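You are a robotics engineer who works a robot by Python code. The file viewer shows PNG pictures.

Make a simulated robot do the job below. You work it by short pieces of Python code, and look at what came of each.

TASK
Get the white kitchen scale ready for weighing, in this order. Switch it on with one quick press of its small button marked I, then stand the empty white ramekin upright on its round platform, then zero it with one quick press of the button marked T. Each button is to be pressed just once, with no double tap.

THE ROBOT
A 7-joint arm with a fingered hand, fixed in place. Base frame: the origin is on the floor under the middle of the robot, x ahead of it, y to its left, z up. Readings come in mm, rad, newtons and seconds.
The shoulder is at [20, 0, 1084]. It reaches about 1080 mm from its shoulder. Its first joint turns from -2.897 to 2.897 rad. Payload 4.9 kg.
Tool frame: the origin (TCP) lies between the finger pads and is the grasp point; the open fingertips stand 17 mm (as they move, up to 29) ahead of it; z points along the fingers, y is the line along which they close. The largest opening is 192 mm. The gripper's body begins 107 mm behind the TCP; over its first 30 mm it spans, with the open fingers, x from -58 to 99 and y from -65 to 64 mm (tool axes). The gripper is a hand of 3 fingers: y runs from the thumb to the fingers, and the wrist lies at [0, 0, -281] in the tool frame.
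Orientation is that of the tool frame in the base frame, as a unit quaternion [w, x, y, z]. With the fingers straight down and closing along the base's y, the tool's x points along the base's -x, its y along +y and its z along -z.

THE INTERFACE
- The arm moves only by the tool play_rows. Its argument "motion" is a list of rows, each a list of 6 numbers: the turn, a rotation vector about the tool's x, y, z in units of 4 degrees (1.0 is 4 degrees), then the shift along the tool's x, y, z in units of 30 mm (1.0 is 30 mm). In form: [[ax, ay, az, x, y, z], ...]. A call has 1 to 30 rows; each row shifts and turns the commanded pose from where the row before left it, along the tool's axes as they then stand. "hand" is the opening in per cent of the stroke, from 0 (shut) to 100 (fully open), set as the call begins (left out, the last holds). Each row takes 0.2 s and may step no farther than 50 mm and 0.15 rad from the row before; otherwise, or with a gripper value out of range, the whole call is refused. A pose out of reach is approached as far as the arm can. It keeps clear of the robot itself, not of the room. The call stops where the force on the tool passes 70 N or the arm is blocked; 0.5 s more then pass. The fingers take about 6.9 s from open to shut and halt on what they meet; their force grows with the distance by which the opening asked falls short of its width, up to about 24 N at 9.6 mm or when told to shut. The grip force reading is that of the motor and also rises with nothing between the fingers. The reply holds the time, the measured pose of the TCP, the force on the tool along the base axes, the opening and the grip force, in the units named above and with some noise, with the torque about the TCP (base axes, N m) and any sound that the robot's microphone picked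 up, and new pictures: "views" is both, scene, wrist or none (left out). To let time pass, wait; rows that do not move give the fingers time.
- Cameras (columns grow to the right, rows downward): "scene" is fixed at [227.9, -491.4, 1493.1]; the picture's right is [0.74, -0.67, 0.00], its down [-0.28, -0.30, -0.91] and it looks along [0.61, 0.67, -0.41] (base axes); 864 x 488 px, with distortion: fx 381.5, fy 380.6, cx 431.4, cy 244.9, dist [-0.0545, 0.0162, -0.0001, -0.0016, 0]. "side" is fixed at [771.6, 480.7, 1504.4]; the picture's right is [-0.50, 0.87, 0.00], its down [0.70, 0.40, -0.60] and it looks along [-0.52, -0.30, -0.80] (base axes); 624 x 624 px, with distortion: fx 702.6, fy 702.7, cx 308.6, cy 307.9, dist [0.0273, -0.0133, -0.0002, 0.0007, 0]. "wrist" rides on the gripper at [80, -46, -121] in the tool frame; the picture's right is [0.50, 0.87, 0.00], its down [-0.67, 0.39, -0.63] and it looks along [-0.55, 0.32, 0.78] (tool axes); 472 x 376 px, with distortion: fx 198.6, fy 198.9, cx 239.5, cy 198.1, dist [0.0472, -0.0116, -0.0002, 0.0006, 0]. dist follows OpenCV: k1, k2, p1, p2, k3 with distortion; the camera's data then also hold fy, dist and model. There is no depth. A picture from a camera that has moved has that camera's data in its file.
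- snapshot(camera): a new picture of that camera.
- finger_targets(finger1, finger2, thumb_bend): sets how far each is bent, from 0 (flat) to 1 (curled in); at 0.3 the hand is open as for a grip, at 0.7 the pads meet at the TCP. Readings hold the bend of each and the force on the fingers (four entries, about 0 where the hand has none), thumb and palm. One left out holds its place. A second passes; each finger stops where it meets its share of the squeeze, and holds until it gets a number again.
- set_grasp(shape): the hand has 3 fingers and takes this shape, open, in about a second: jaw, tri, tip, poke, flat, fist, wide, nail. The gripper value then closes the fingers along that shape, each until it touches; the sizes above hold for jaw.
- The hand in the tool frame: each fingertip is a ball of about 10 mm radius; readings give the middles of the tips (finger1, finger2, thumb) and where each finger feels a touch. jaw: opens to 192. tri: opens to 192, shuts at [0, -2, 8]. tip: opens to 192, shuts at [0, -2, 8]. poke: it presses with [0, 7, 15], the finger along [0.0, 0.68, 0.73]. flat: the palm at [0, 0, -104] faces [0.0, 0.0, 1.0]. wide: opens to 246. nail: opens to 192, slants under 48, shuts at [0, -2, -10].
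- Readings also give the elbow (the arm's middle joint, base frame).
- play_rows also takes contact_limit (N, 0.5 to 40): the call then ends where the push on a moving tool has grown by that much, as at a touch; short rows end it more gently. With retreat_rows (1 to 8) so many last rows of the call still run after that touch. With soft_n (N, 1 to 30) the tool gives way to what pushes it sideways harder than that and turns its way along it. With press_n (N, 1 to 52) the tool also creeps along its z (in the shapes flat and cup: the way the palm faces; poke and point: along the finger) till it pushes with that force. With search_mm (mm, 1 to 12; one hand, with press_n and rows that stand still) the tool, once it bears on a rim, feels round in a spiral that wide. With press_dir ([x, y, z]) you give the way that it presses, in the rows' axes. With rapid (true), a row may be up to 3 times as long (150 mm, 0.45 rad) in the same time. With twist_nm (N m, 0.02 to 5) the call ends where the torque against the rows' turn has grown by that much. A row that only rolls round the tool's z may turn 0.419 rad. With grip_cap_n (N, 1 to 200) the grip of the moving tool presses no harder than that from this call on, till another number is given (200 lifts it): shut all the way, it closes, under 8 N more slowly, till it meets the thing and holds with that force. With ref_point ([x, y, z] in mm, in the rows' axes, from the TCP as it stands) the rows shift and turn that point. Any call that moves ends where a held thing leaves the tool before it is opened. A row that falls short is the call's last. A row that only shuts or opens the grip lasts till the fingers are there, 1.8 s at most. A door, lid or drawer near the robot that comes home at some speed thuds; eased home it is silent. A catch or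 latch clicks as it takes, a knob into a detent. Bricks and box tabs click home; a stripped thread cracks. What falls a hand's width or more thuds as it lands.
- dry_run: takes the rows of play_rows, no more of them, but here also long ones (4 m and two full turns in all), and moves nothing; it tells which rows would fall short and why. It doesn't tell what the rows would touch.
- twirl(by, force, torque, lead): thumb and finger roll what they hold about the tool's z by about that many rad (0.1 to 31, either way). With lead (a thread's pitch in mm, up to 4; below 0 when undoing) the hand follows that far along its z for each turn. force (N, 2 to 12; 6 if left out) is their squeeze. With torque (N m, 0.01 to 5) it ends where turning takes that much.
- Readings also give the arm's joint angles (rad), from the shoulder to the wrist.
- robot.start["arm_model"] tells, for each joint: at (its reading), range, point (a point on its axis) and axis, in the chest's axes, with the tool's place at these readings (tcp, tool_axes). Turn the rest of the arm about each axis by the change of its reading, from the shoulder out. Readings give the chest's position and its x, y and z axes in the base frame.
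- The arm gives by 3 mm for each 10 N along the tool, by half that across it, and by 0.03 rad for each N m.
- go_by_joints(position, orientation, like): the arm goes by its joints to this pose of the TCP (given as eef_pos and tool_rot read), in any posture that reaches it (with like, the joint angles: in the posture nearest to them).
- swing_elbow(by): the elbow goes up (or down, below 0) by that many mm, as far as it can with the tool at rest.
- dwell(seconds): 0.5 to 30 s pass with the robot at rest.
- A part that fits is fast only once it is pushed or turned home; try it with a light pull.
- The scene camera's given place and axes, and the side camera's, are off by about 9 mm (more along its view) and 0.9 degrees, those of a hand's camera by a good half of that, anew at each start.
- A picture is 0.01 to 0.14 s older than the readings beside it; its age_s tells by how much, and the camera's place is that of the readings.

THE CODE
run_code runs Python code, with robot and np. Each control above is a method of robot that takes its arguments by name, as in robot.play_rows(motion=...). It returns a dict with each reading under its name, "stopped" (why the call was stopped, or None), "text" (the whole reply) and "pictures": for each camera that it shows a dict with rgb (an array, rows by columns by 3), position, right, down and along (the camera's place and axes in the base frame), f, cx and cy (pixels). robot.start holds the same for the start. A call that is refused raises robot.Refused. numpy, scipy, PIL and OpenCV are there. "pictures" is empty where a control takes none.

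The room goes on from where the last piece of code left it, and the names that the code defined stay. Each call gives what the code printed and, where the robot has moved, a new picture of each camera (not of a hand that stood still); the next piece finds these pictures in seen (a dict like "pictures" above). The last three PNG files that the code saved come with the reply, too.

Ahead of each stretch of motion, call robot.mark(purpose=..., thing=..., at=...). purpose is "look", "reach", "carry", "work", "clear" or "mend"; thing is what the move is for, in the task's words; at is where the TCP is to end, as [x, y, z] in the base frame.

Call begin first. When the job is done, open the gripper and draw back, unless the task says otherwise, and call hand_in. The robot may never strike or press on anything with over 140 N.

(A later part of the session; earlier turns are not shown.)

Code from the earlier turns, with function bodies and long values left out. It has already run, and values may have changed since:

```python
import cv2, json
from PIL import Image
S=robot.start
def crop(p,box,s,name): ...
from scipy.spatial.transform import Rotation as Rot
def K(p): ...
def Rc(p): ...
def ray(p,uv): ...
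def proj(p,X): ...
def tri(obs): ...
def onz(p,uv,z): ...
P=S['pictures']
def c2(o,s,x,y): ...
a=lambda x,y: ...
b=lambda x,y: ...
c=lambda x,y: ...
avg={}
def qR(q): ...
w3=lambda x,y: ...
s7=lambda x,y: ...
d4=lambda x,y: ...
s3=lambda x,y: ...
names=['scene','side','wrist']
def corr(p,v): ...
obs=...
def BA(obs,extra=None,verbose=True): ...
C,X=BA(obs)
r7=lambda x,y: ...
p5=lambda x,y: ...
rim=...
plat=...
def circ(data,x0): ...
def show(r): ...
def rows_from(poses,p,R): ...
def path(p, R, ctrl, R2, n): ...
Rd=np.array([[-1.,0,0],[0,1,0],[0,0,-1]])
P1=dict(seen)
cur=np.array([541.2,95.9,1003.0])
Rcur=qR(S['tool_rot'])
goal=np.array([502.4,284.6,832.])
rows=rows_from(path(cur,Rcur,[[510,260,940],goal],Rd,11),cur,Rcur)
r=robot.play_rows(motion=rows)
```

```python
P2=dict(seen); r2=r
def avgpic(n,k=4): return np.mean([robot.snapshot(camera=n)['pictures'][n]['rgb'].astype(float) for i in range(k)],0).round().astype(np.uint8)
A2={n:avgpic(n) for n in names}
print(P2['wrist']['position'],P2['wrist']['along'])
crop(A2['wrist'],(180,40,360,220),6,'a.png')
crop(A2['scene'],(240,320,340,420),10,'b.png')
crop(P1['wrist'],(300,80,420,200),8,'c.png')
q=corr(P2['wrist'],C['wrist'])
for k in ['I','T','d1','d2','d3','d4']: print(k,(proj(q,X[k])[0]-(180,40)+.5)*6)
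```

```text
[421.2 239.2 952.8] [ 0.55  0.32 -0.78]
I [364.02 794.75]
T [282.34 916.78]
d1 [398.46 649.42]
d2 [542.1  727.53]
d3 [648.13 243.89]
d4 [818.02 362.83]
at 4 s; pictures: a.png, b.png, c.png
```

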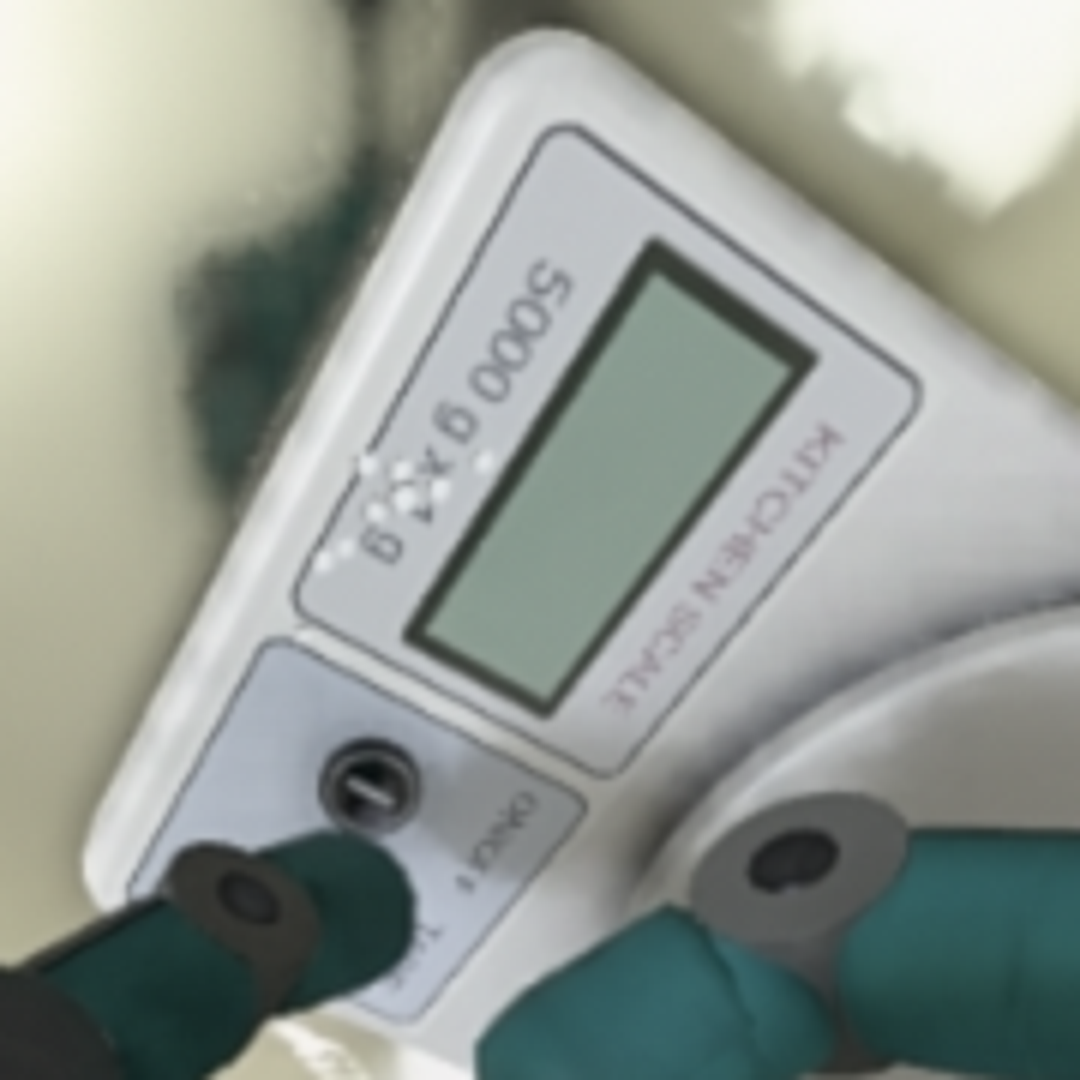

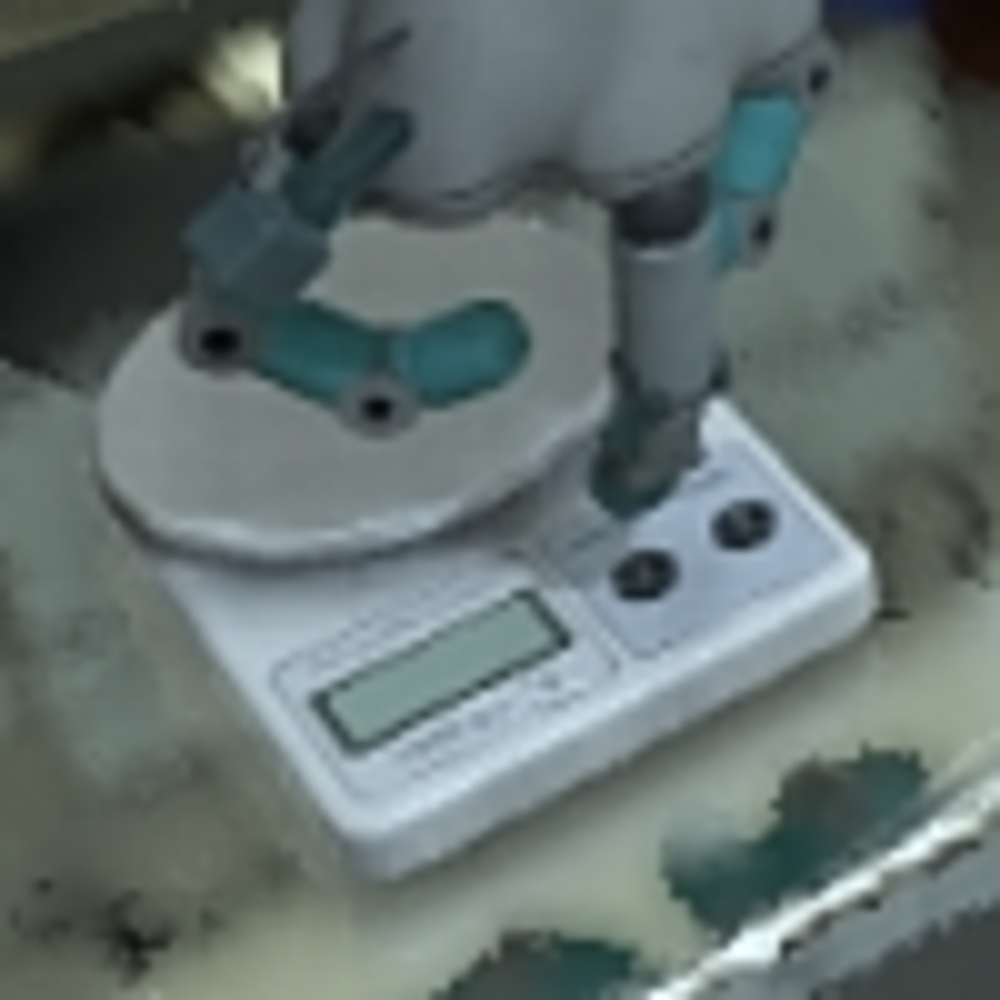

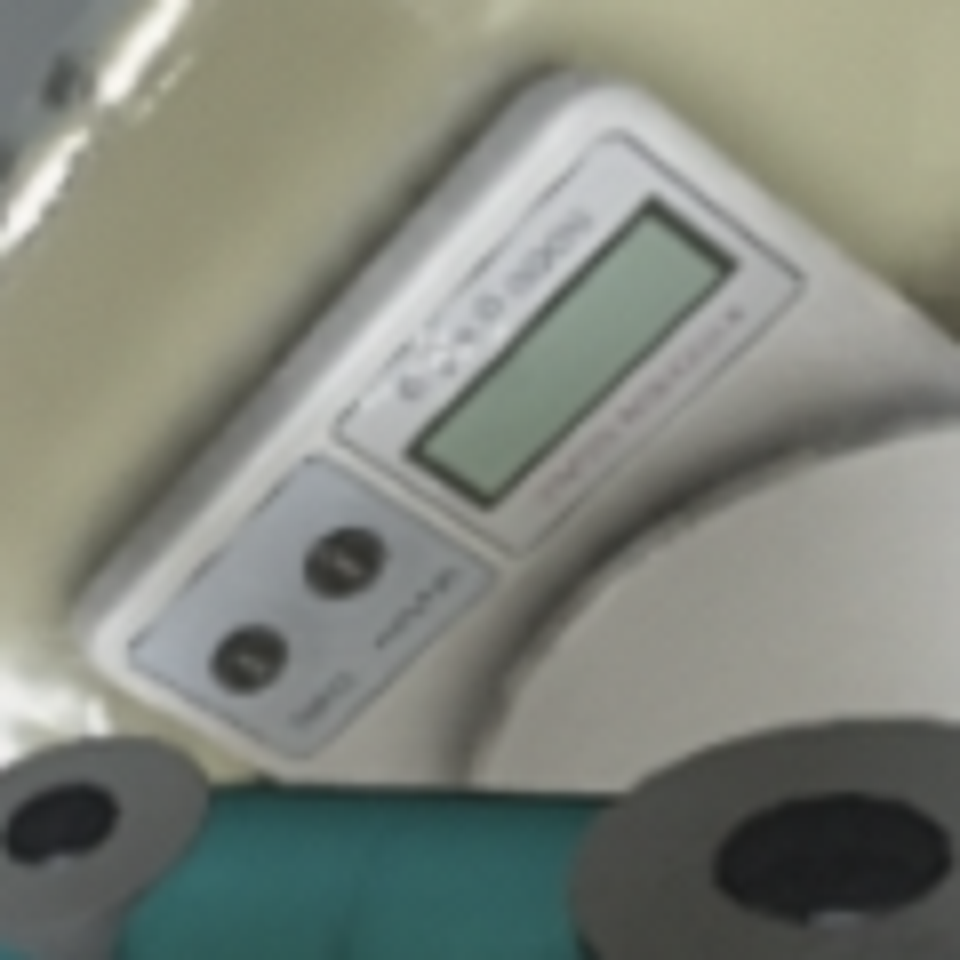

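```python
e=lambda x,y:c2((180,40),6,x,y); g=lambda x,y:c2((240,320),10,x,y); h=lambda x,y:c2((300,80),8,x,y)
t2=np.array(r2['eef_pos'])+np.array(r2['fingertips'])@qR(r2['tool_rot']).T
W2=P2['wrist']
obs2=obs+[('wrist',W2,'I',e(370,793),.4),('wrist',W2,'d1',e(400,639),.4),('wrist',W2,'d2',e(548,722),.4),('wrist',W2,'d3',e(651,233),.4),('wrist',W2,'d4',e(824,356),.4),
('wrist',P1['wrist'],'d4',h(742,262),.4),
('wrist',W2,t2[2],e(352,900),1.5),('scene',P['scene'],t2[2],g(627,478),.8),('scene',P['scene'],t2[0],g(490,340),.8),
('wrist',W2,'h3',e(793,860),.6),('scene',P['scene'],'h3',g(379,406),.4),('wrist',W2,'h4',np.array([414,186.5]),1),('scene',P['scene'],'h4',g(216,341),.4)]
C,X=BA(obs2)
Q={n:corr(P[n],C[n]) for n in names}
print('rim',circ([(Q[n],u) for n,u in rim.items()],[330,440,800,45]))
print('plat',circ([(Q[n],u) for n,u in plat.items()],[470,400,800,70]))
print(t2)
```

```text
{'scene': array([ 0.52,  1.32, 11.57,  0.77,  0.19,  0.08]), 'side': array([-0.59,  0.12,  2.2 , -0.13,  0.15,  0.21]), 'wrist': array([ 0.51, -2.25, -1.43,  0.43,  0.03, -0.33])}
I [502.97 288.61 789.16] [0.91 0.92 1.39]
T [530.79 288.48 789.08] [0.96 0.96 1.41]
corner [1876.83  194.    752.09] [27.22  7.75  9.51]
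d1 [479.64 280.36 787.11] [0.9  0.92 1.47]
d2 [479.65 306.59 787.09] [0.9  0.98 1.47]
d3 [421.7  279.49 787.21] [0.87 0.97 1.49]
d4 [421.23 306.32 787.34] [0.87 1.06 1.64]
donut [1296.22  417.49  766.91] [19.7  11.85 10.23]
h1 [ 451.06  139.22 1020.87] [0.9  2.36 2.36]
h2 [ 463.39  133.91 1058.43] [1.08 3.94 2.99]
h3 [451.22 301.29 864.61] [1.46 2.59 3.31]
h4 [424.68 324.34 884.  ] [1.19 6.64 5.22]
tray [1486.8   951.11  792.5 ] [37.67 36.36 15.18]
tray2 [1136.25  953.28  795.53] [32.14 45.31 18.37]
[('scene', 'd1', array([ 0.5, -1.3])), ('wrist', 'tip', array([ 0.27, -1.54])), ('wrist', 'tip', array([-0.35,  2.48])), ('scene', 'tip', array([-1.2 ,  0.11]))]
rim (array([331.71, 451.76, 806.85,  45.54]), np.float64(1.5608719573045007))
plat (array([477.72, 399.56, 801.24,  69.24]), np.float64(0.9451127041100725))
[[477.53 299.55 871.4 ]
 [528.23 300.15 870.7 ]
 [503.5  285.7  824.7 ]]
at 4 s; pictures: none, as the robot has not moved
```

```python
def press(cur,Rcur,xy,zs,ups=(10,20,20),lim=5):
    poses=[]
    for i,z in enumerate(zs):
        f=min(1,(i+1)/3); poses.append((np.r_[cur[:2]+(np.array(xy)-cur[:2])*f,z],Rd))
    z=zs[-1]
    for u in ups: z+=u; poses.append((np.r_[xy,z],Rd))
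    return robot.play_rows(motion=rows_from(poses,cur,Rcur),contact_limit=lim,retreat_rows=len(ups))
robot.mark(purpose='work',thing='button marked I',at=[502.6,288.4,804])
r=press(np.array([502.4,285.2,831.8]),Rd,[502.6,288.4],[828,823,818,813,810,808,806,804,802,800,798,796])
print(r['text'])
```

```text
time: 7.8
eef_pos: [502.9, 287.3, 854.8]
tool_rot: [0.0, 0.001, 1.0, 0.0]
force: [0.9, 0.5, 0.4]
torque: [0.0, 0.0, -0.01]
opening: 0.0
gripper_force: 0.1
shape: poke
bend: [0.77, 0.77, 0.91]
finger forces: [0.0, 0.0, 0.0, 0.1, 0.0, 0.0]
fingertips: [[25.3, 13.7, -39.6], [-25.4, 14.4, -38.9], [-0.7, -0.1, 7.1]]
joint angles: [-0.658, 0.337, 0.344, 1.569, 0.0, 0.892, -0.913]
elbow: [184.4, 123.0, 1366.9]
joints allow a turn about the tool's z of: [3.84, -2.094]
a touch in row 10; it went on from row 13
chest position: [0.2, -0.2, 1082.7]
chest axes: [[1.0, 0.0, 0.0], [0.0, 1.0, -0.0001], [0.0, 0.0001, 1.0]]
heard: click
at 8 s; pictures: scene, wrist, side
```

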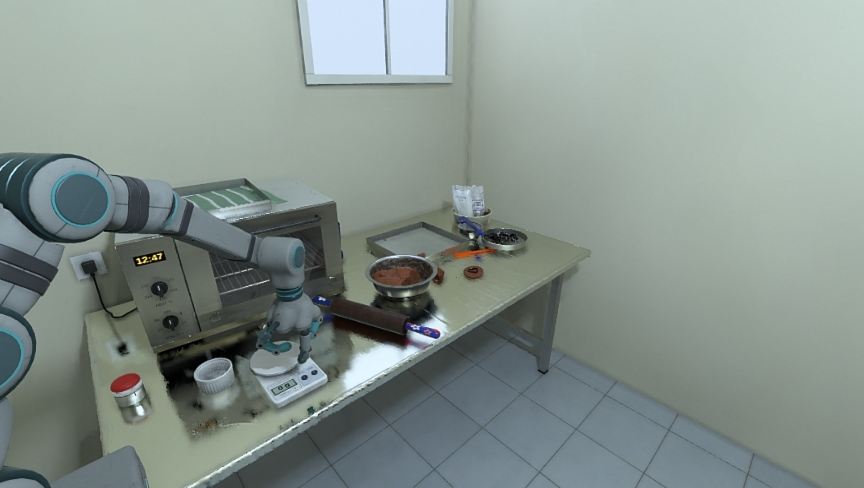

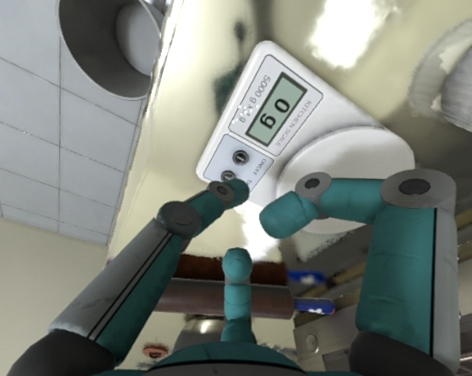

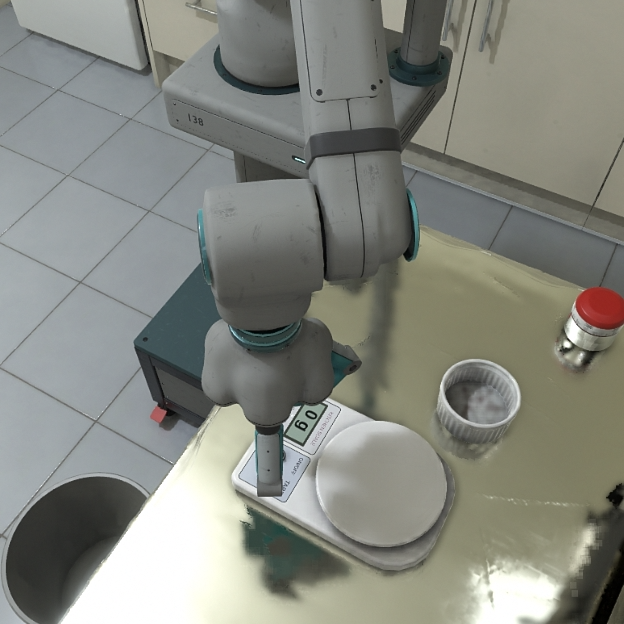

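```python
P3=dict(seen); r3=r
for z in (800,805,810,815):
    out=[]
    for n,us in rim.items():
        pp=np.array([onz(Q[n],u,z)[:2] for u in us],np.float32); el=cv2.fitEllipse(pp); out.append((n,np.round(el[0],1),np.round(el[1],1),round(el[2])))
    print(z,out)
print('table near corner',tri([(Q['side'],np.array([600,306.])),(Q['scene'],s3(137,606))]))
for z in (750,755,760,765):
    print(z,'ram bottom side',[onz(Q['side'],r7(*u),z)[:2] for u in[(200,545),(290,660),(420,722),(580,712)]],'scene',[onz(Q['scene'],b(*u),z)[:2] for u in[(125,428),(185,447),(260,425),(322,370)]])
    print('  oven foot',onz(Q['scene'],s3(225,520),z),onz(Q['side'],(600,610),z),'scale corner',onz(Q['scene'],b(588,530),z))
print(onz(Q['scene'],b(578,497),787))
def ony(p,uv,y):
    o,d=ray(p,uv); return o+d*(y-o[1])/d[1]
for y in (600,640): print('oven top',ony(Q['scene'],s3(107,195),y),'handle',ony(Q['scene'],s3(380,187),y-35))
im=P3['side']['rgb'].copy()
crop(P3['wrist'],(380,10,472,150),6,'a.png')
crop(avg['scene'],(185,345,250,410),14,'b.png')
```

```text
800 [('side', array([326.9, 451.8]), array([89.7, 90.4]), 174), ('scene', array([333.4, 460.9]), array([90.4, 98.9]), 3)]
805 [('side', array([330.1, 452. ]), array([89. , 89.8]), 174), ('scene', array([332.6, 454.1]), array([89.8, 98.2]), 3)]
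810 [('side', array([333.2, 452.2]), array([88.4, 89.2]), 174), ('scene', array([331.9, 447.2]), array([89.1, 97.4]), 3)]
815 [('side', array([336.4, 452.4]), array([87.7, 88.5]), 174), ('scene', array([331.2, 440.3]), array([88.5, 96.7]), 3)]
table near corner (array([154.43, 534.25, 816.71]), [array([-0.21,  0.19]), array([-0.15, -0.05])])
750 ram bottom side [array([352.6 , 419.44]), array([364.97, 441.05]), array([364.78, 464.15]), array([349.91, 486.51])] scene [array([291.82, 463.21]), array([308.46, 433.94]), array([336.8 , 426.02]), array([368.01, 442.8 ])]
  oven foot [228.43 720.73 750.  ] [471.15 645.61 750.  ] scale corner [420.42 274.41 750.  ]
755 ram bottom side [array([355.38, 419.84]), array([367.67, 441.31]), array([367.48, 464.26]), array([352.71, 486.47])] scene [array([291.44, 456.78]), array([307.96, 427.71]), array([336.11, 419.84]), array([367.11, 436.51])]
  oven foot [228.47 712.56 755.  ] [473.14 644.5  755.  ] scale corner [419.16 269.26 755.  ]
760 ram bottom side [array([358.16, 420.24]), array([370.37, 441.56]), array([370.18, 464.36]), array([355.51, 486.42])] scene [array([291.05, 450.35]), array([307.47, 421.48]), array([335.42, 413.67]), array([366.21, 430.22])]
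  oven foot [228.52 704.38 760.  ] [475.13 643.4  760.  ] scale corner [417.91 264.12 760.  ]
765 ram bottom side [array([360.93, 420.64]), array([373.06, 441.82]), array([372.88, 464.46]), array([358.3 , 486.38])] scene [array([290.67, 443.92]), array([306.97, 415.25]), array([334.73, 407.49]), array([365.3 , 423.93])]
  oven foot [228.56 696.21 765.  ] [477.12 642.3  765.  ] scale corner [416.65 258.97 765.  ]
[414.95 255.3  787.  ]
oven top [ 229.76  600.   1140.3 ] handle [ 411.4   565.   1105.42]
oven top [ 229.57  640.   1127.5 ] handle [ 418.13  605.   1090.87]
at 8 s; pictures: a.png, b.png
```

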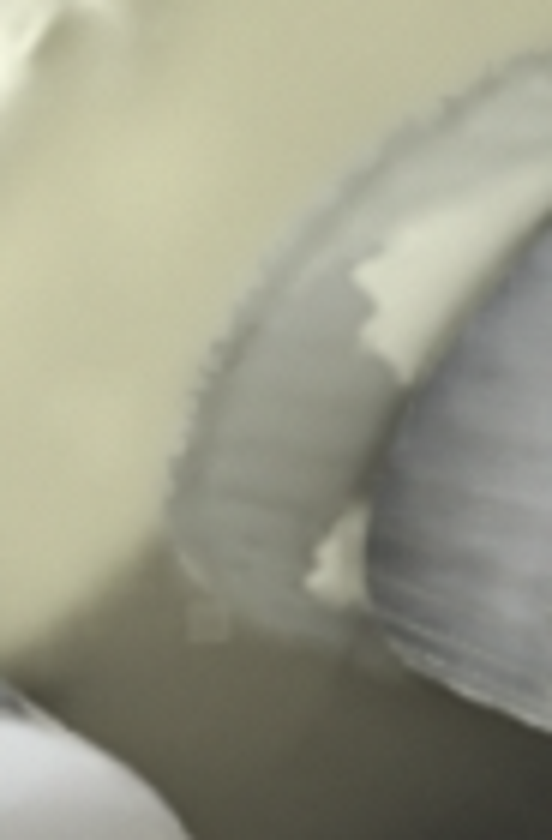

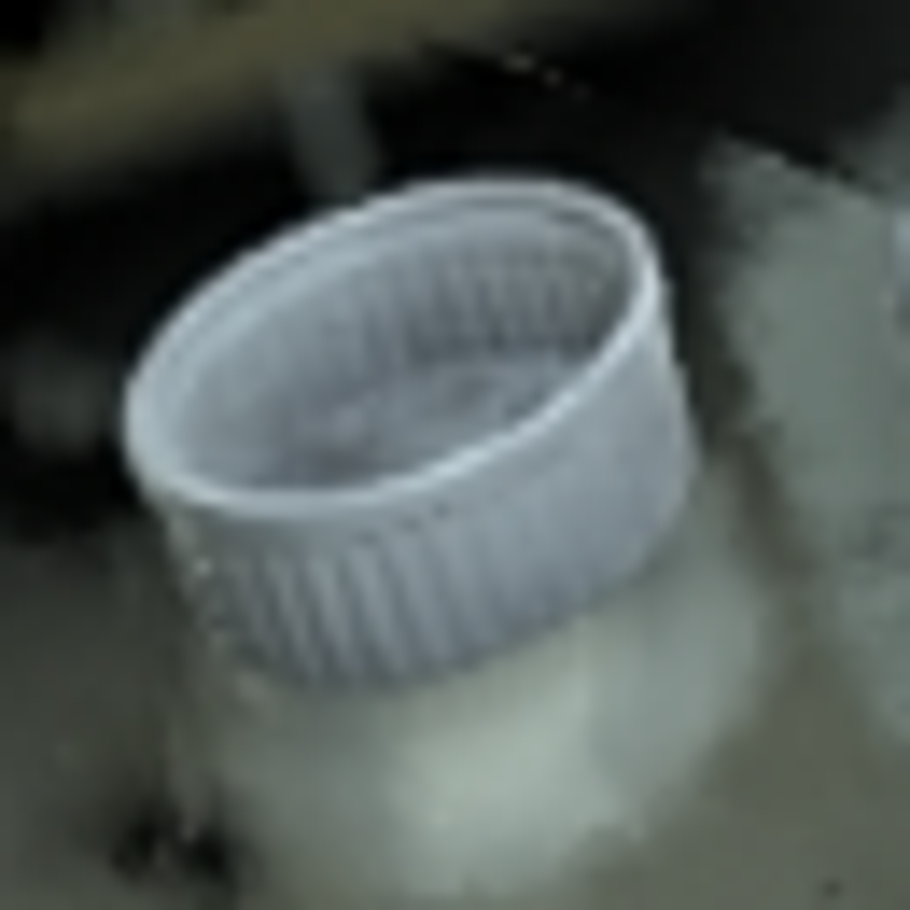

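```python
goal=np.array([331.5,452,794.])
cur=np.array(r['eef_pos'])
ps=path(cur,Rd,[[400,390,885],[331.5,452,900],[331.5,452,880],[331.5,452,860],goal],Rd,19)
for p_,_ in ps:
    if p_[2]<842: assert np.linalg.norm(p_[:2]-goal[:2])<5,p_
rows=rows_from(ps,cur,Rd)
t=robot.dry_run(motion=rows)['text']; print(t); assert 'every row is in reach' in t
robot.mark(purpose='reach',thing='white ramekin',at=goal.tolist())
r=robot.set_grasp(shape='tri'); show(r)
r=robot.play_rows(motion=rows,hand=60); print(r['text'])
```

```text
every row is in reach
fingertips at the last pose, as now bent (base frame): [[305.0, 466.0, 833.0], [355.0, 466.0, 833.0], [330.0, 452.0, 786.0]]
{'stopped': None, 'time': 8.7, 'eef_pos': [503.0, 287.4, 854.5], 'tool_rot': [0.0, 0.001, 1.0, 0.0], 'force': [0.1, -1.0, 0.4], 'torque': [0.0, 0.0, -0.03], 'opening': 187.0, 'gripper_force': 0.1, 'shape': 'tri', 'bend': [0.31, 0.31, 0.31], 'finger forces': [0.0, 0.1, 0.1, 0.0, 0.1, 0.0], 'fingertips': [[89.1, 52.5, 8.3], [-89.4, 52.3, 8.3], [0.4, -103.4, 9.1]], 'joint angles': [-0.658, 0.339, 0.344, 1.567, 0.0, 0.892, -0.911], 'elbow': [184.4, 123.0, 1366.9]}
time: 12.8
eef_pos: [329.6, 452.9, 793.3]
tool_rot: [0.0, 0.001, 1.0, 0.0]
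force: [-0.3, -0.9, 0.5]
torque: [0.03, 0.0, -0.04]
opening: 114.5
gripper_force: 0.1
shape: tri
bend: [0.46, 0.46, 0.46]
finger forces: [0.0, 0.0, 0.0, 0.0, 0.0, 0.1]
fingertips: [[58.6, 33.6, 8.0], [-58.1, 34.5, 8.1], [-0.5, -67.2, 7.9]]
joint angles: [-1.094, 0.379, 0.41, 1.587, 0.0, 0.766, -0.476]
elbow: [123.3, 200.4, 1351.7]
joints allow a turn about the tool's z of: [3.491, -2.443]
chest position: [0.2, -0.2, 1082.7]
chest axes: [[1.0, 0.0, 0.0], [0.0, 1.0, -0.0001], [0.0, 0.0001, 1.0]]
at 13 s; pictures: scene, wrist, side
```

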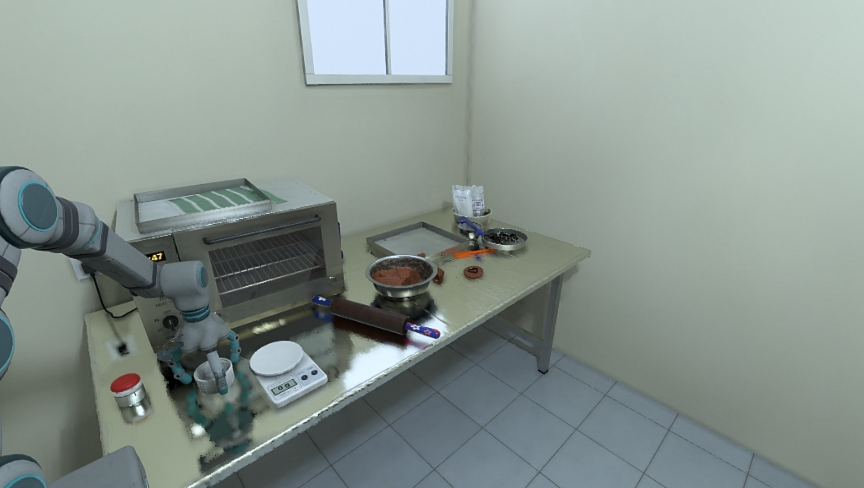

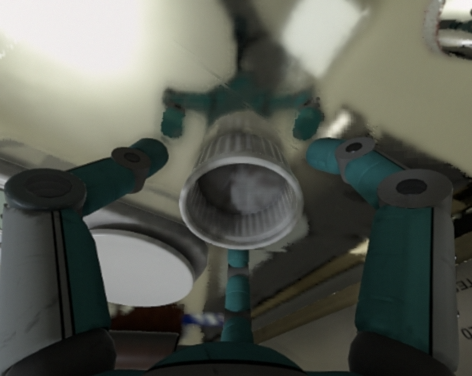

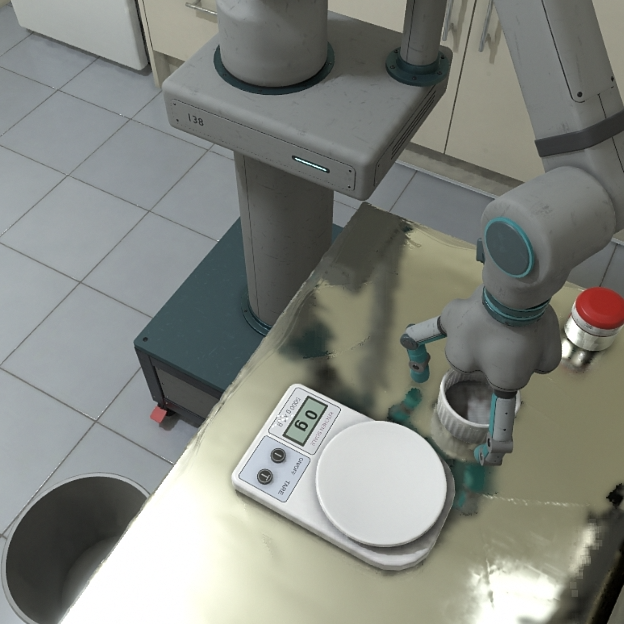

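```python
P4=dict(seen)
q=corr(P4['wrist'],C['wrist'])
th=np.linspace(0,2*np.pi,40)
im=cv2.resize(P4['wrist']['rgb'][90:290,120:360],None,fx=4,fy=4,interpolation=cv2.INTER_CUBIC)
for z,rad in((806,44.5),(760,40)):
    for u in proj(q,np.c_[331.5+rad*np.cos(th),452+rad*np.sin(th),0*th+z]): cv2.circle(im,tuple(int(v) for v in (u-(120,90)+.5)*4),2,(255,0,0),-1)
Image.fromarray(im).save('a.png')
```

```text
at 13 s; pictures: a.png
```

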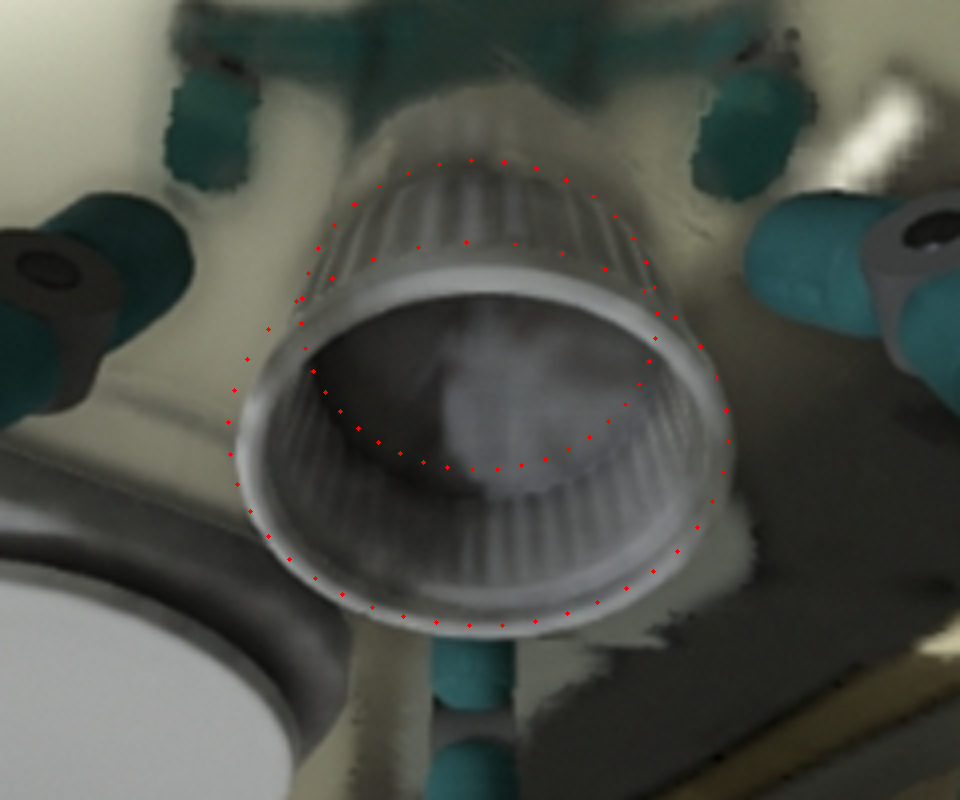

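```python
w4=lambda x,y:c2((120,90),4,x,y)
rw=[w4(*u) for u in[(485,262),(600,283),(690,348),(735,450),(700,550),(600,618),(480,640),(350,610),(265,540),(237,455),(275,355),(370,285)]]
x,sd=circ([(q,rw),(Q['side'],rim['side'])],[330,450,806,45]); print(x,sd)
assert np.linalg.norm(x[:2]-(331.5,452))<4
cur=np.array(r['eef_pos']); goal=np.r_[x[:2],794]
robot.mark(purpose='reach',thing='white ramekin',at=goal.tolist())
rows=rows_from(path(cur,Rd,[goal],Rd,2),cur,Rd)+[[0]*6]*5
r=robot.play_rows(motion=rows,hand=0,grip_cap_n=10); print(r['text'])
```

```text
[332.4  452.96 809.    44.22] 0.7558825441269633
time: 15.3
eef_pos: [332.2, 452.5, 794.3]
tool_rot: [0.0, 0.001, 1.0, 0.0]
force: [-1.2, -0.5, -0.2]
mean force: [0.04, 0.0, 0.11]
torque: [0.0, -0.02, -0.02]
opening: 81.2
gripper_force: 10.4
shape: tri
bend: [0.52, 0.53, 0.54]
finger forces: [8.2, 8.6, 0.1, 0.0, 8.4, 0.1]
fingertips: [[45.0, 26.0, 7.2], [-44.1, 24.3, 8.0], [0.4, -47.8, 7.2]]
touch: [[38.7, 22.1, 6.8], [-37.9, 22.0, 7.2], [0.4, -40.8, 7.4]]
joint angles: [-1.091, 0.379, 0.408, 1.585, 0.0, 0.77, -0.48]
elbow: [122.0, 195.0, 1352.3]
joints allow a turn about the tool's z of: [3.491, -2.443]
chest position: [0.3, -0.2, 1082.7]
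chest axes: [[1.0, 0.0, -0.0001], [0.0, 1.0, -0.0001], [0.0001, 0.0001, 1.0]]
at 15 s; pictures: scene, wrist, side
```

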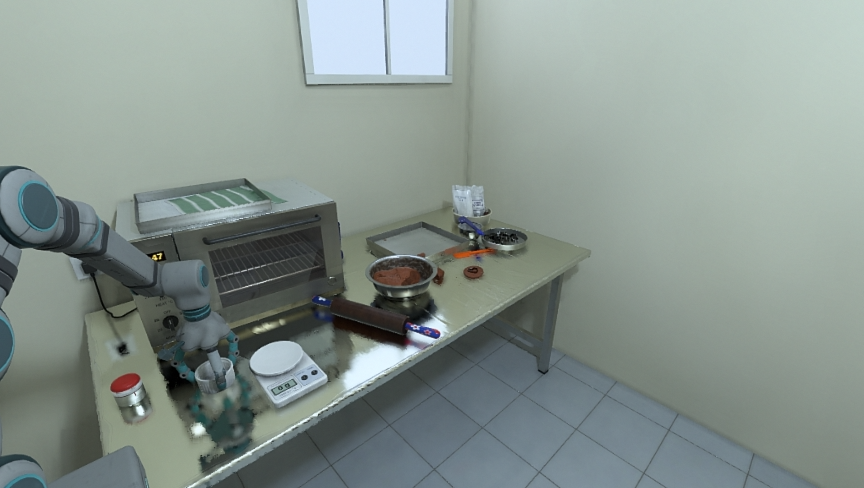

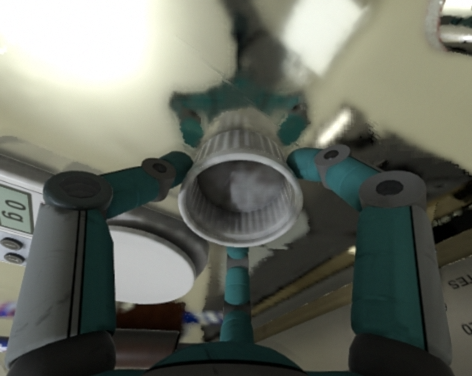

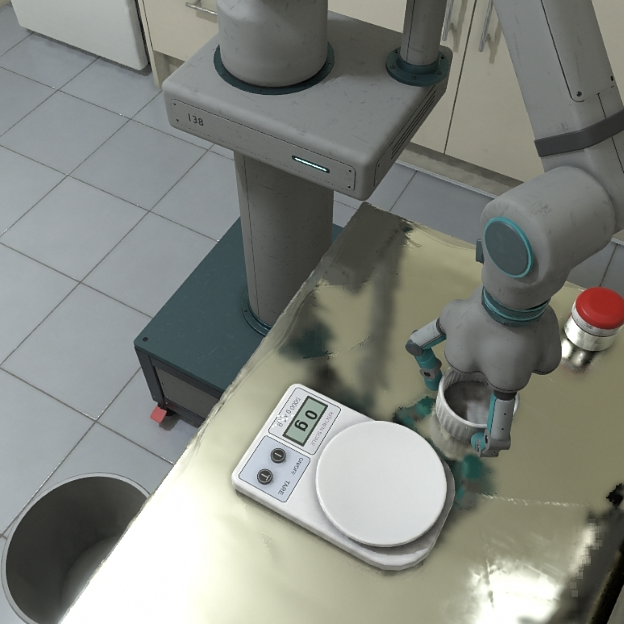

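```python
pw=[(85,229),(110,229),(140,234),(165,244),(184,259),(193,277),(187,294),(168,303),(145,306),(120,304)]
print(circ([(q,pw[5:]),(Q['side'],plat['side']),(Q['scene'],plat['scene'])],[470,400,800,70]))
cur=np.array(r['eef_pos']); goal=np.array([478.3,398.7,850])
ps=path(cur,Rd,[cur+[0,0,60],cur+[0,0,90],cur+[0,0,100],[478.3,398.7,885],[478.3,398.7,880],goal],Rd,14)
for p_,_ in ps:
    if np.linalg.norm(p_[:2]-cur[:2])>15: assert p_[2]>849,p_
rows=rows_from(ps,cur,Rd)
t=robot.dry_run(motion=rows)['text']; assert 'every row is in reach' in t,t
robot.mark(purpose='carry',thing='white ramekin',at=[478.3,398.7,836])
r=robot.play_rows(motion=rows); print(r['text'])
```

```text
(array([477.62, 399.74, 801.  ,  69.26]), np.float64(0.8737683169625328))
time: 18.6
eef_pos: [478.8, 398.6, 851.2]
tool_rot: [0.0, 0.001, 1.0, 0.0]
force: [0.3, 0.1, -1.8]
torque: [-0.02, 0.02, -0.02]
opening: 80.9
gripper_force: 9.8
shape: tri
bend: [0.53, 0.53, 0.54]
finger forces: [8.0, 8.8, 0.0, 0.1, 9.4, 0.0]
fingertips: [[45.0, 26.0, 7.2], [-44.9, 25.1, 8.2], [0.4, -47.8, 7.2]]
touch: [[40.1, 22.8, 7.4], [-38.5, 21.7, 6.6], [0.0, -40.6, 7.3]]
joint angles: [-0.829, 0.466, 0.325, 1.398, 0.0, 0.953, -0.742]
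elbow: [182.1, 174.5, 1346.6]
joints allow a turn about the tool's z of: [3.665, -2.269]
chest position: [0.3, -0.2, 1082.7]
chest axes: [[1.0, 0.0, -0.0001], [0.0, 1.0, -0.0001], [0.0001, 0.0001, 1.0]]
at 19 s; pictures: scene, wrist, side
```

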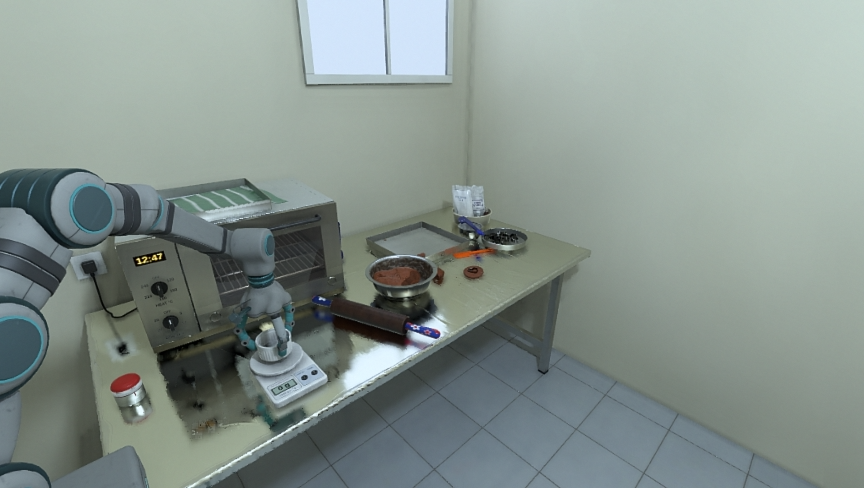

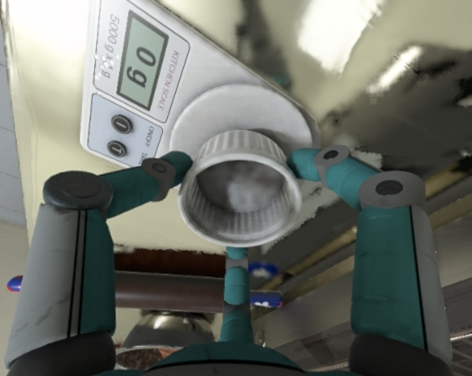

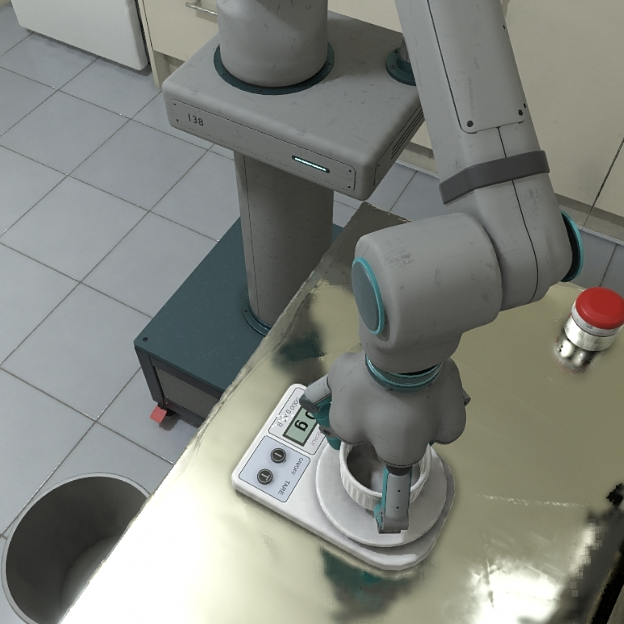

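```python
robot.mark(purpose='carry',thing='white ramekin',at=[478.3,398.7,835])
rows=[[0,0,0,0,0,d/30] for d in [4,4,3,2]+[1.5]*9]
r=robot.play_rows(motion=rows,contact_limit=2.5); print(r['text'])
```

```text
time: 20.8
eef_pos: [478.1, 397.6, 834.9]
tool_rot: [0.0, 0.001, 1.0, 0.0]
force: [0.1, -0.1, -1.2]
torque: [-0.06, 0.01, 0.01]
opening: 81.1
gripper_force: 10.5
shape: tri
bend: [0.52, 0.53, 0.54]
finger forces: [7.9, 8.8, 0.1, 0.0, 9.5, 0.1]
fingertips: [[45.0, 26.0, 7.2], [-44.5, 25.5, 6.9], [0.4, -47.8, 7.2]]
touch: [[38.9, 21.2, 6.9], [-37.5, 21.4, 6.6], [-0.3, -40.2, 7.2]]
joint angles: [-0.829, 0.487, 0.337, 1.395, 0.0, 0.927, -0.742]
elbow: [181.5, 179.1, 1340.4]
joints allow a turn about the tool's z of: [3.665, -2.269]
chest position: [0.3, -0.2, 1082.7]
chest axes: [[1.0, 0.0, -0.0001], [0.0, 1.0, -0.0001], [0.0001, 0.0001, 1.0]]
stopped in row 9: the force on the tool changed by as much as was asked; the commanded pose now lies on the row's line, as far along as the tool got
at 21 s; pictures: scene, wrist, side
```

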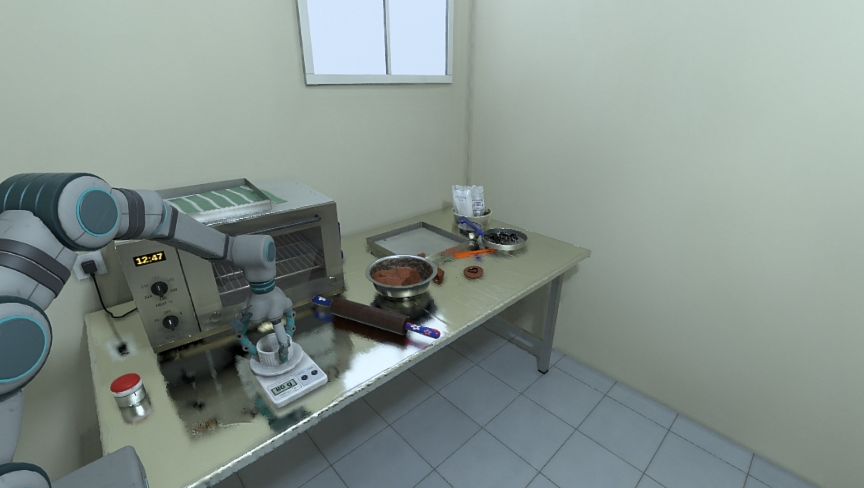

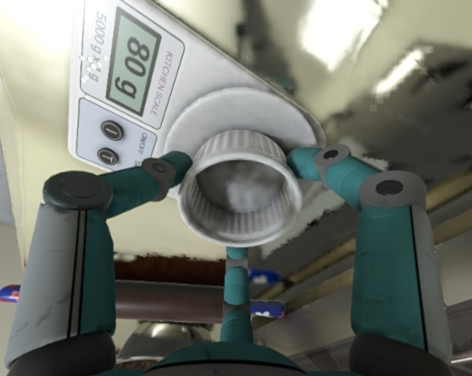

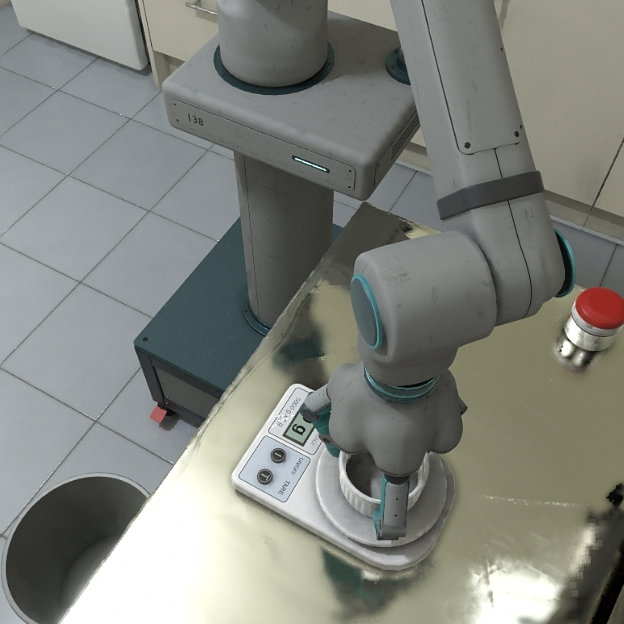

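```python
cur=np.array(r['eef_pos']); goal=np.array([530.2,288.3,885])
Rt=Rot.from_euler('z',20,degrees=True).as_matrix()@Rd
ps=path(cur,Rd,[cur+[0,0,50],cur+[0,0,80],cur+[0,0,90],[525,300,915],goal],Rt,12)
for p_,_ in ps:
    if np.linalg.norm(p_[:2]-cur[:2])>5: assert p_[2]>878,p_
rows=[[0]*6]*6+rows_from(ps,cur,Rd)
t=robot.dry_run(motion=rows)['text']; assert 'every row is in reach' in t,t
robot.mark(purpose='clear',thing='white ramekin',at=goal.tolist())
r=robot.play_rows(motion=[[0]*6],hand=57); print(r['time'],r['opening'],r['finger forces'])
assert r['opening']>100 and max(r['finger forces'])<.6
r=robot.play_rows(motion=rows[6:]); print(r['text'])
```

```text
21.9 108.9 [0.0, 0.0, 0.0, 0.0, 0.1, 0.1]
time: 24.7
eef_pos: [531.9, 291.2, 886.5]
tool_rot: [-0.001, -0.173, 0.985, 0.0]
force: [-0.1, -0.4, -0.1]
torque: [0.01, -0.01, 0.02]
opening: 109.4
gripper_force: 0.0
shape: tri
bend: [0.47, 0.47, 0.47]
finger forces: [0.1, 0.1, 0.0, 0.0, 0.1, 0.1]
fingertips: [[55.4, 31.1, 7.3], [-56.3, 31.7, 6.7], [-0.3, -64.0, 7.1]]
joint angles: [-0.63, 0.368, 0.326, 1.461, 0.003, 0.988, -1.29]
elbow: [190.0, 124.9, 1366.9]
joints allow a turn about the tool's z of: [4.189, -1.571]
chest position: [0.3, -0.2, 1082.7]
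chest axes: [[1.0, 0.0, -0.0001], [0.0, 1.0, -0.0001], [0.0001, 0.0001, 1.0]]
at 25 s; pictures: scene, wrist, side
```

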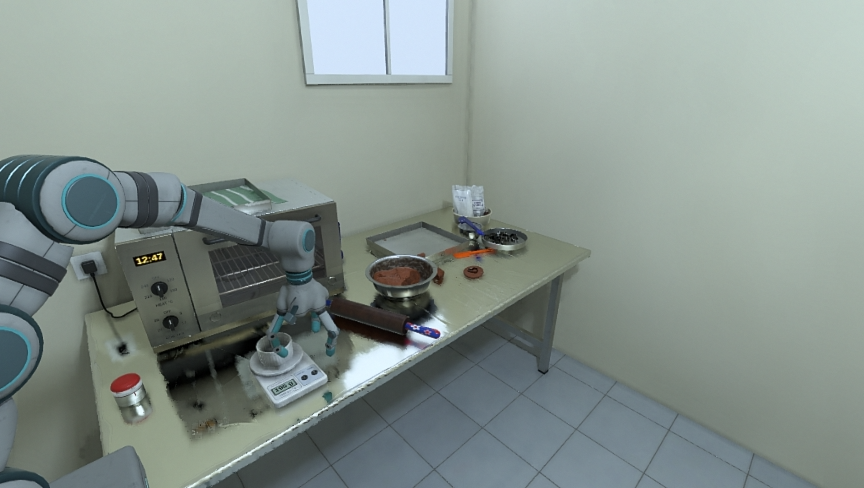

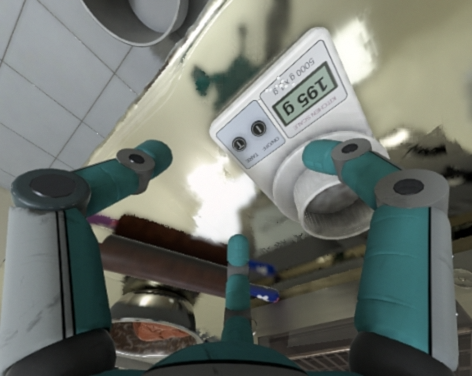

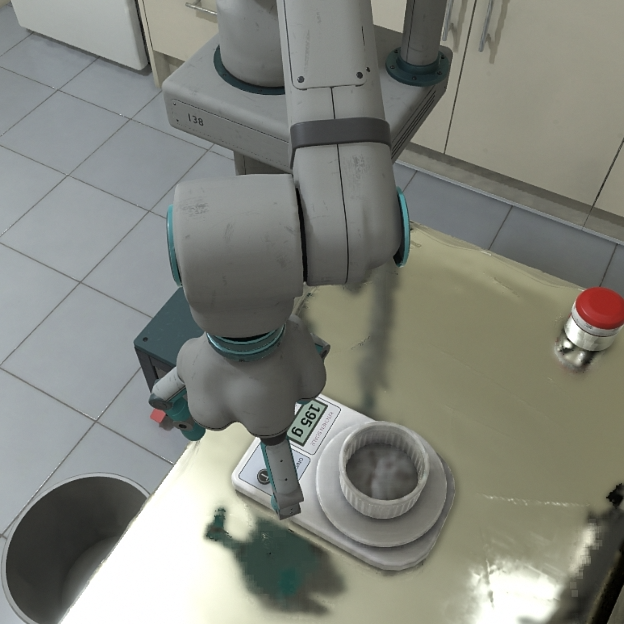

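```python
q=corr(seen['wrist'],C['wrist']); print('T predicted',proj(q,X['T']),'I',proj(q,X['I']))
crop(seen['wrist'],(210,100,290,180),10,'b.png')
goal=np.array([530.2,288.3,831])
robot.mark(purpose='reach',thing='button marked T',at=goal.tolist())
r=robot.set_grasp(shape='poke'); show(r)
cur=np.array(r['eef_pos'])
r=robot.play_rows(motion=rows_from(path(cur,Rt,[goal],Rt,5),cur,Rt)); print(r['text'])
print('tip',np.array(r['eef_pos'])+qR(r['tool_rot'])@r['fingertips'][2])
```

```text
T predicted [[239.93 142.72]] I [[259.8  126.91]]
{'stopped': None, 'time': 26.3, 'eef_pos': [531.8, 291.5, 886.9], 'tool_rot': [0.0, -0.173, 0.985, 0.0], 'force': [0.1, 0.4, -0.4], 'torque': [-0.01, 0.03, -0.03], 'opening': 0.0, 'gripper_force': 0.1, 'shape': 'poke', 'bend': [0.76, 0.76, 0.93], 'finger forces': [0.0, 0.0, 0.1, 0.0, 0.0, 0.1], 'fingertips': [[24.2, 13.9, -36.9], [-23.2, 14.3, -33.6], [0.2, 1.9, 7.3]], 'joint angles': [-0.632, 0.367, 0.326, 1.463, 0.002, 0.986, -1.288], 'elbow': [189.7, 123.3, 1367.6]}
time: 27.8
eef_pos: [529.5, 286.2, 829.8]
tool_rot: [-0.001, -0.173, 0.985, 0.0]
force: [0.6, -0.4, 0.4]
torque: [-0.01, 0.02, -0.03]
opening: 0.0
gripper_force: 0.0
shape: poke
bend: [0.77, 0.76, 0.91]
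finger forces: [0.0, 0.0, 0.0, 0.0, 0.0, 0.0]
fingertips: [[25.4, 15.0, -39.2], [-25.2, 15.0, -38.8], [0.0, -0.4, 8.8]]
joint angles: [-0.627, 0.422, 0.372, 1.466, 0.002, 0.883, -1.293]
elbow: [206.8, 134.1, 1350.1]
joints allow a turn about the tool's z of: [4.189, -1.571]
chest position: [0.3, -0.2, 1082.7]
chest axes: [[1.0, 0.0, -0.0001], [0.0, 1.0, -0.0001], [0.0001, 0.0001, 1.0]]
tip [529.62 285.82 821.  ]
at 28 s; pictures: scene, wrist, side, b.png
```

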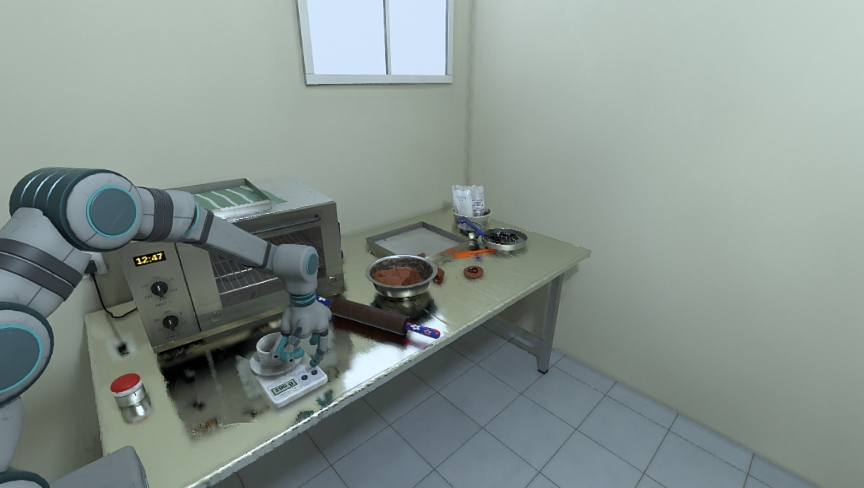

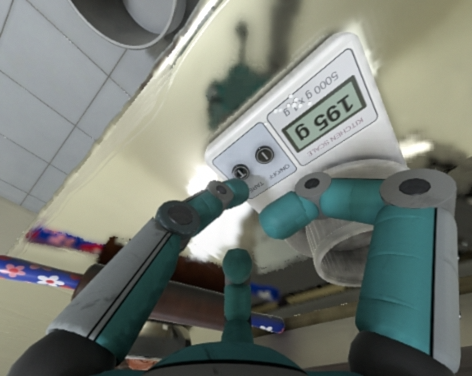

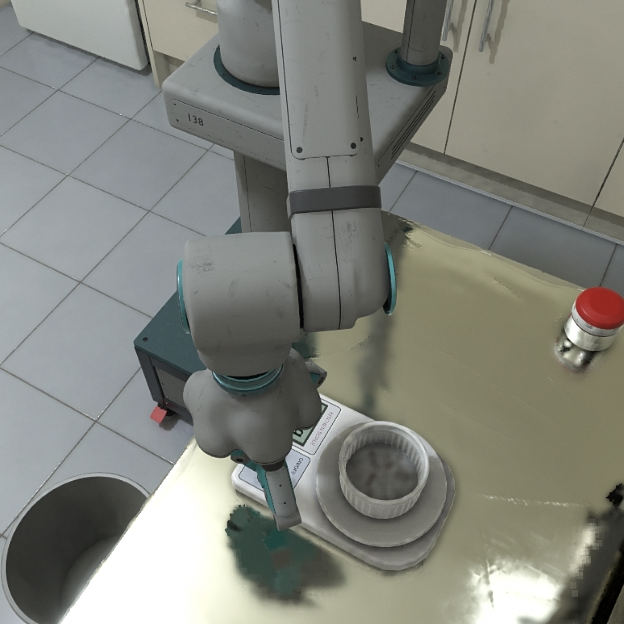

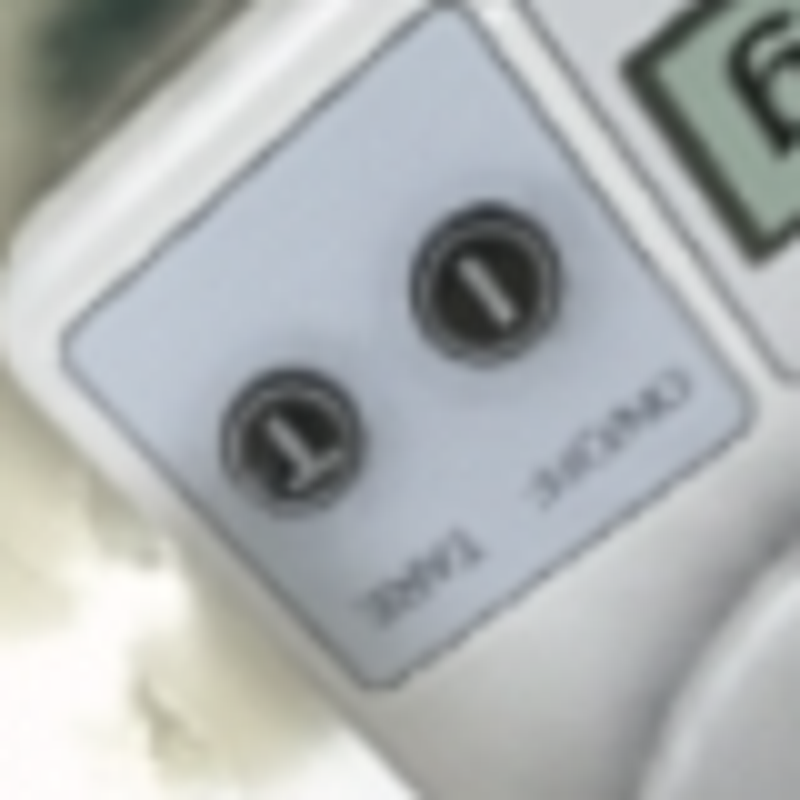

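```python
q=corr(seen['wrist'],C['wrist']); print('T predicted',(proj(q,X['T'])-(210,130)+.5)*10, seen['wrist']['position']-Rt@np.array([80.4,-45.9,-122.2]))
print(onz(q,(240.8,172),789))
crop(avgpic('wrist'),(210,130,290,210),10,'b.png')
```

```text
T predicted [[322.54 437.47]] [531.55 284.53 826.3 ]
[530.64 286.92 789.  ]
at 28 s; pictures: b.png
```

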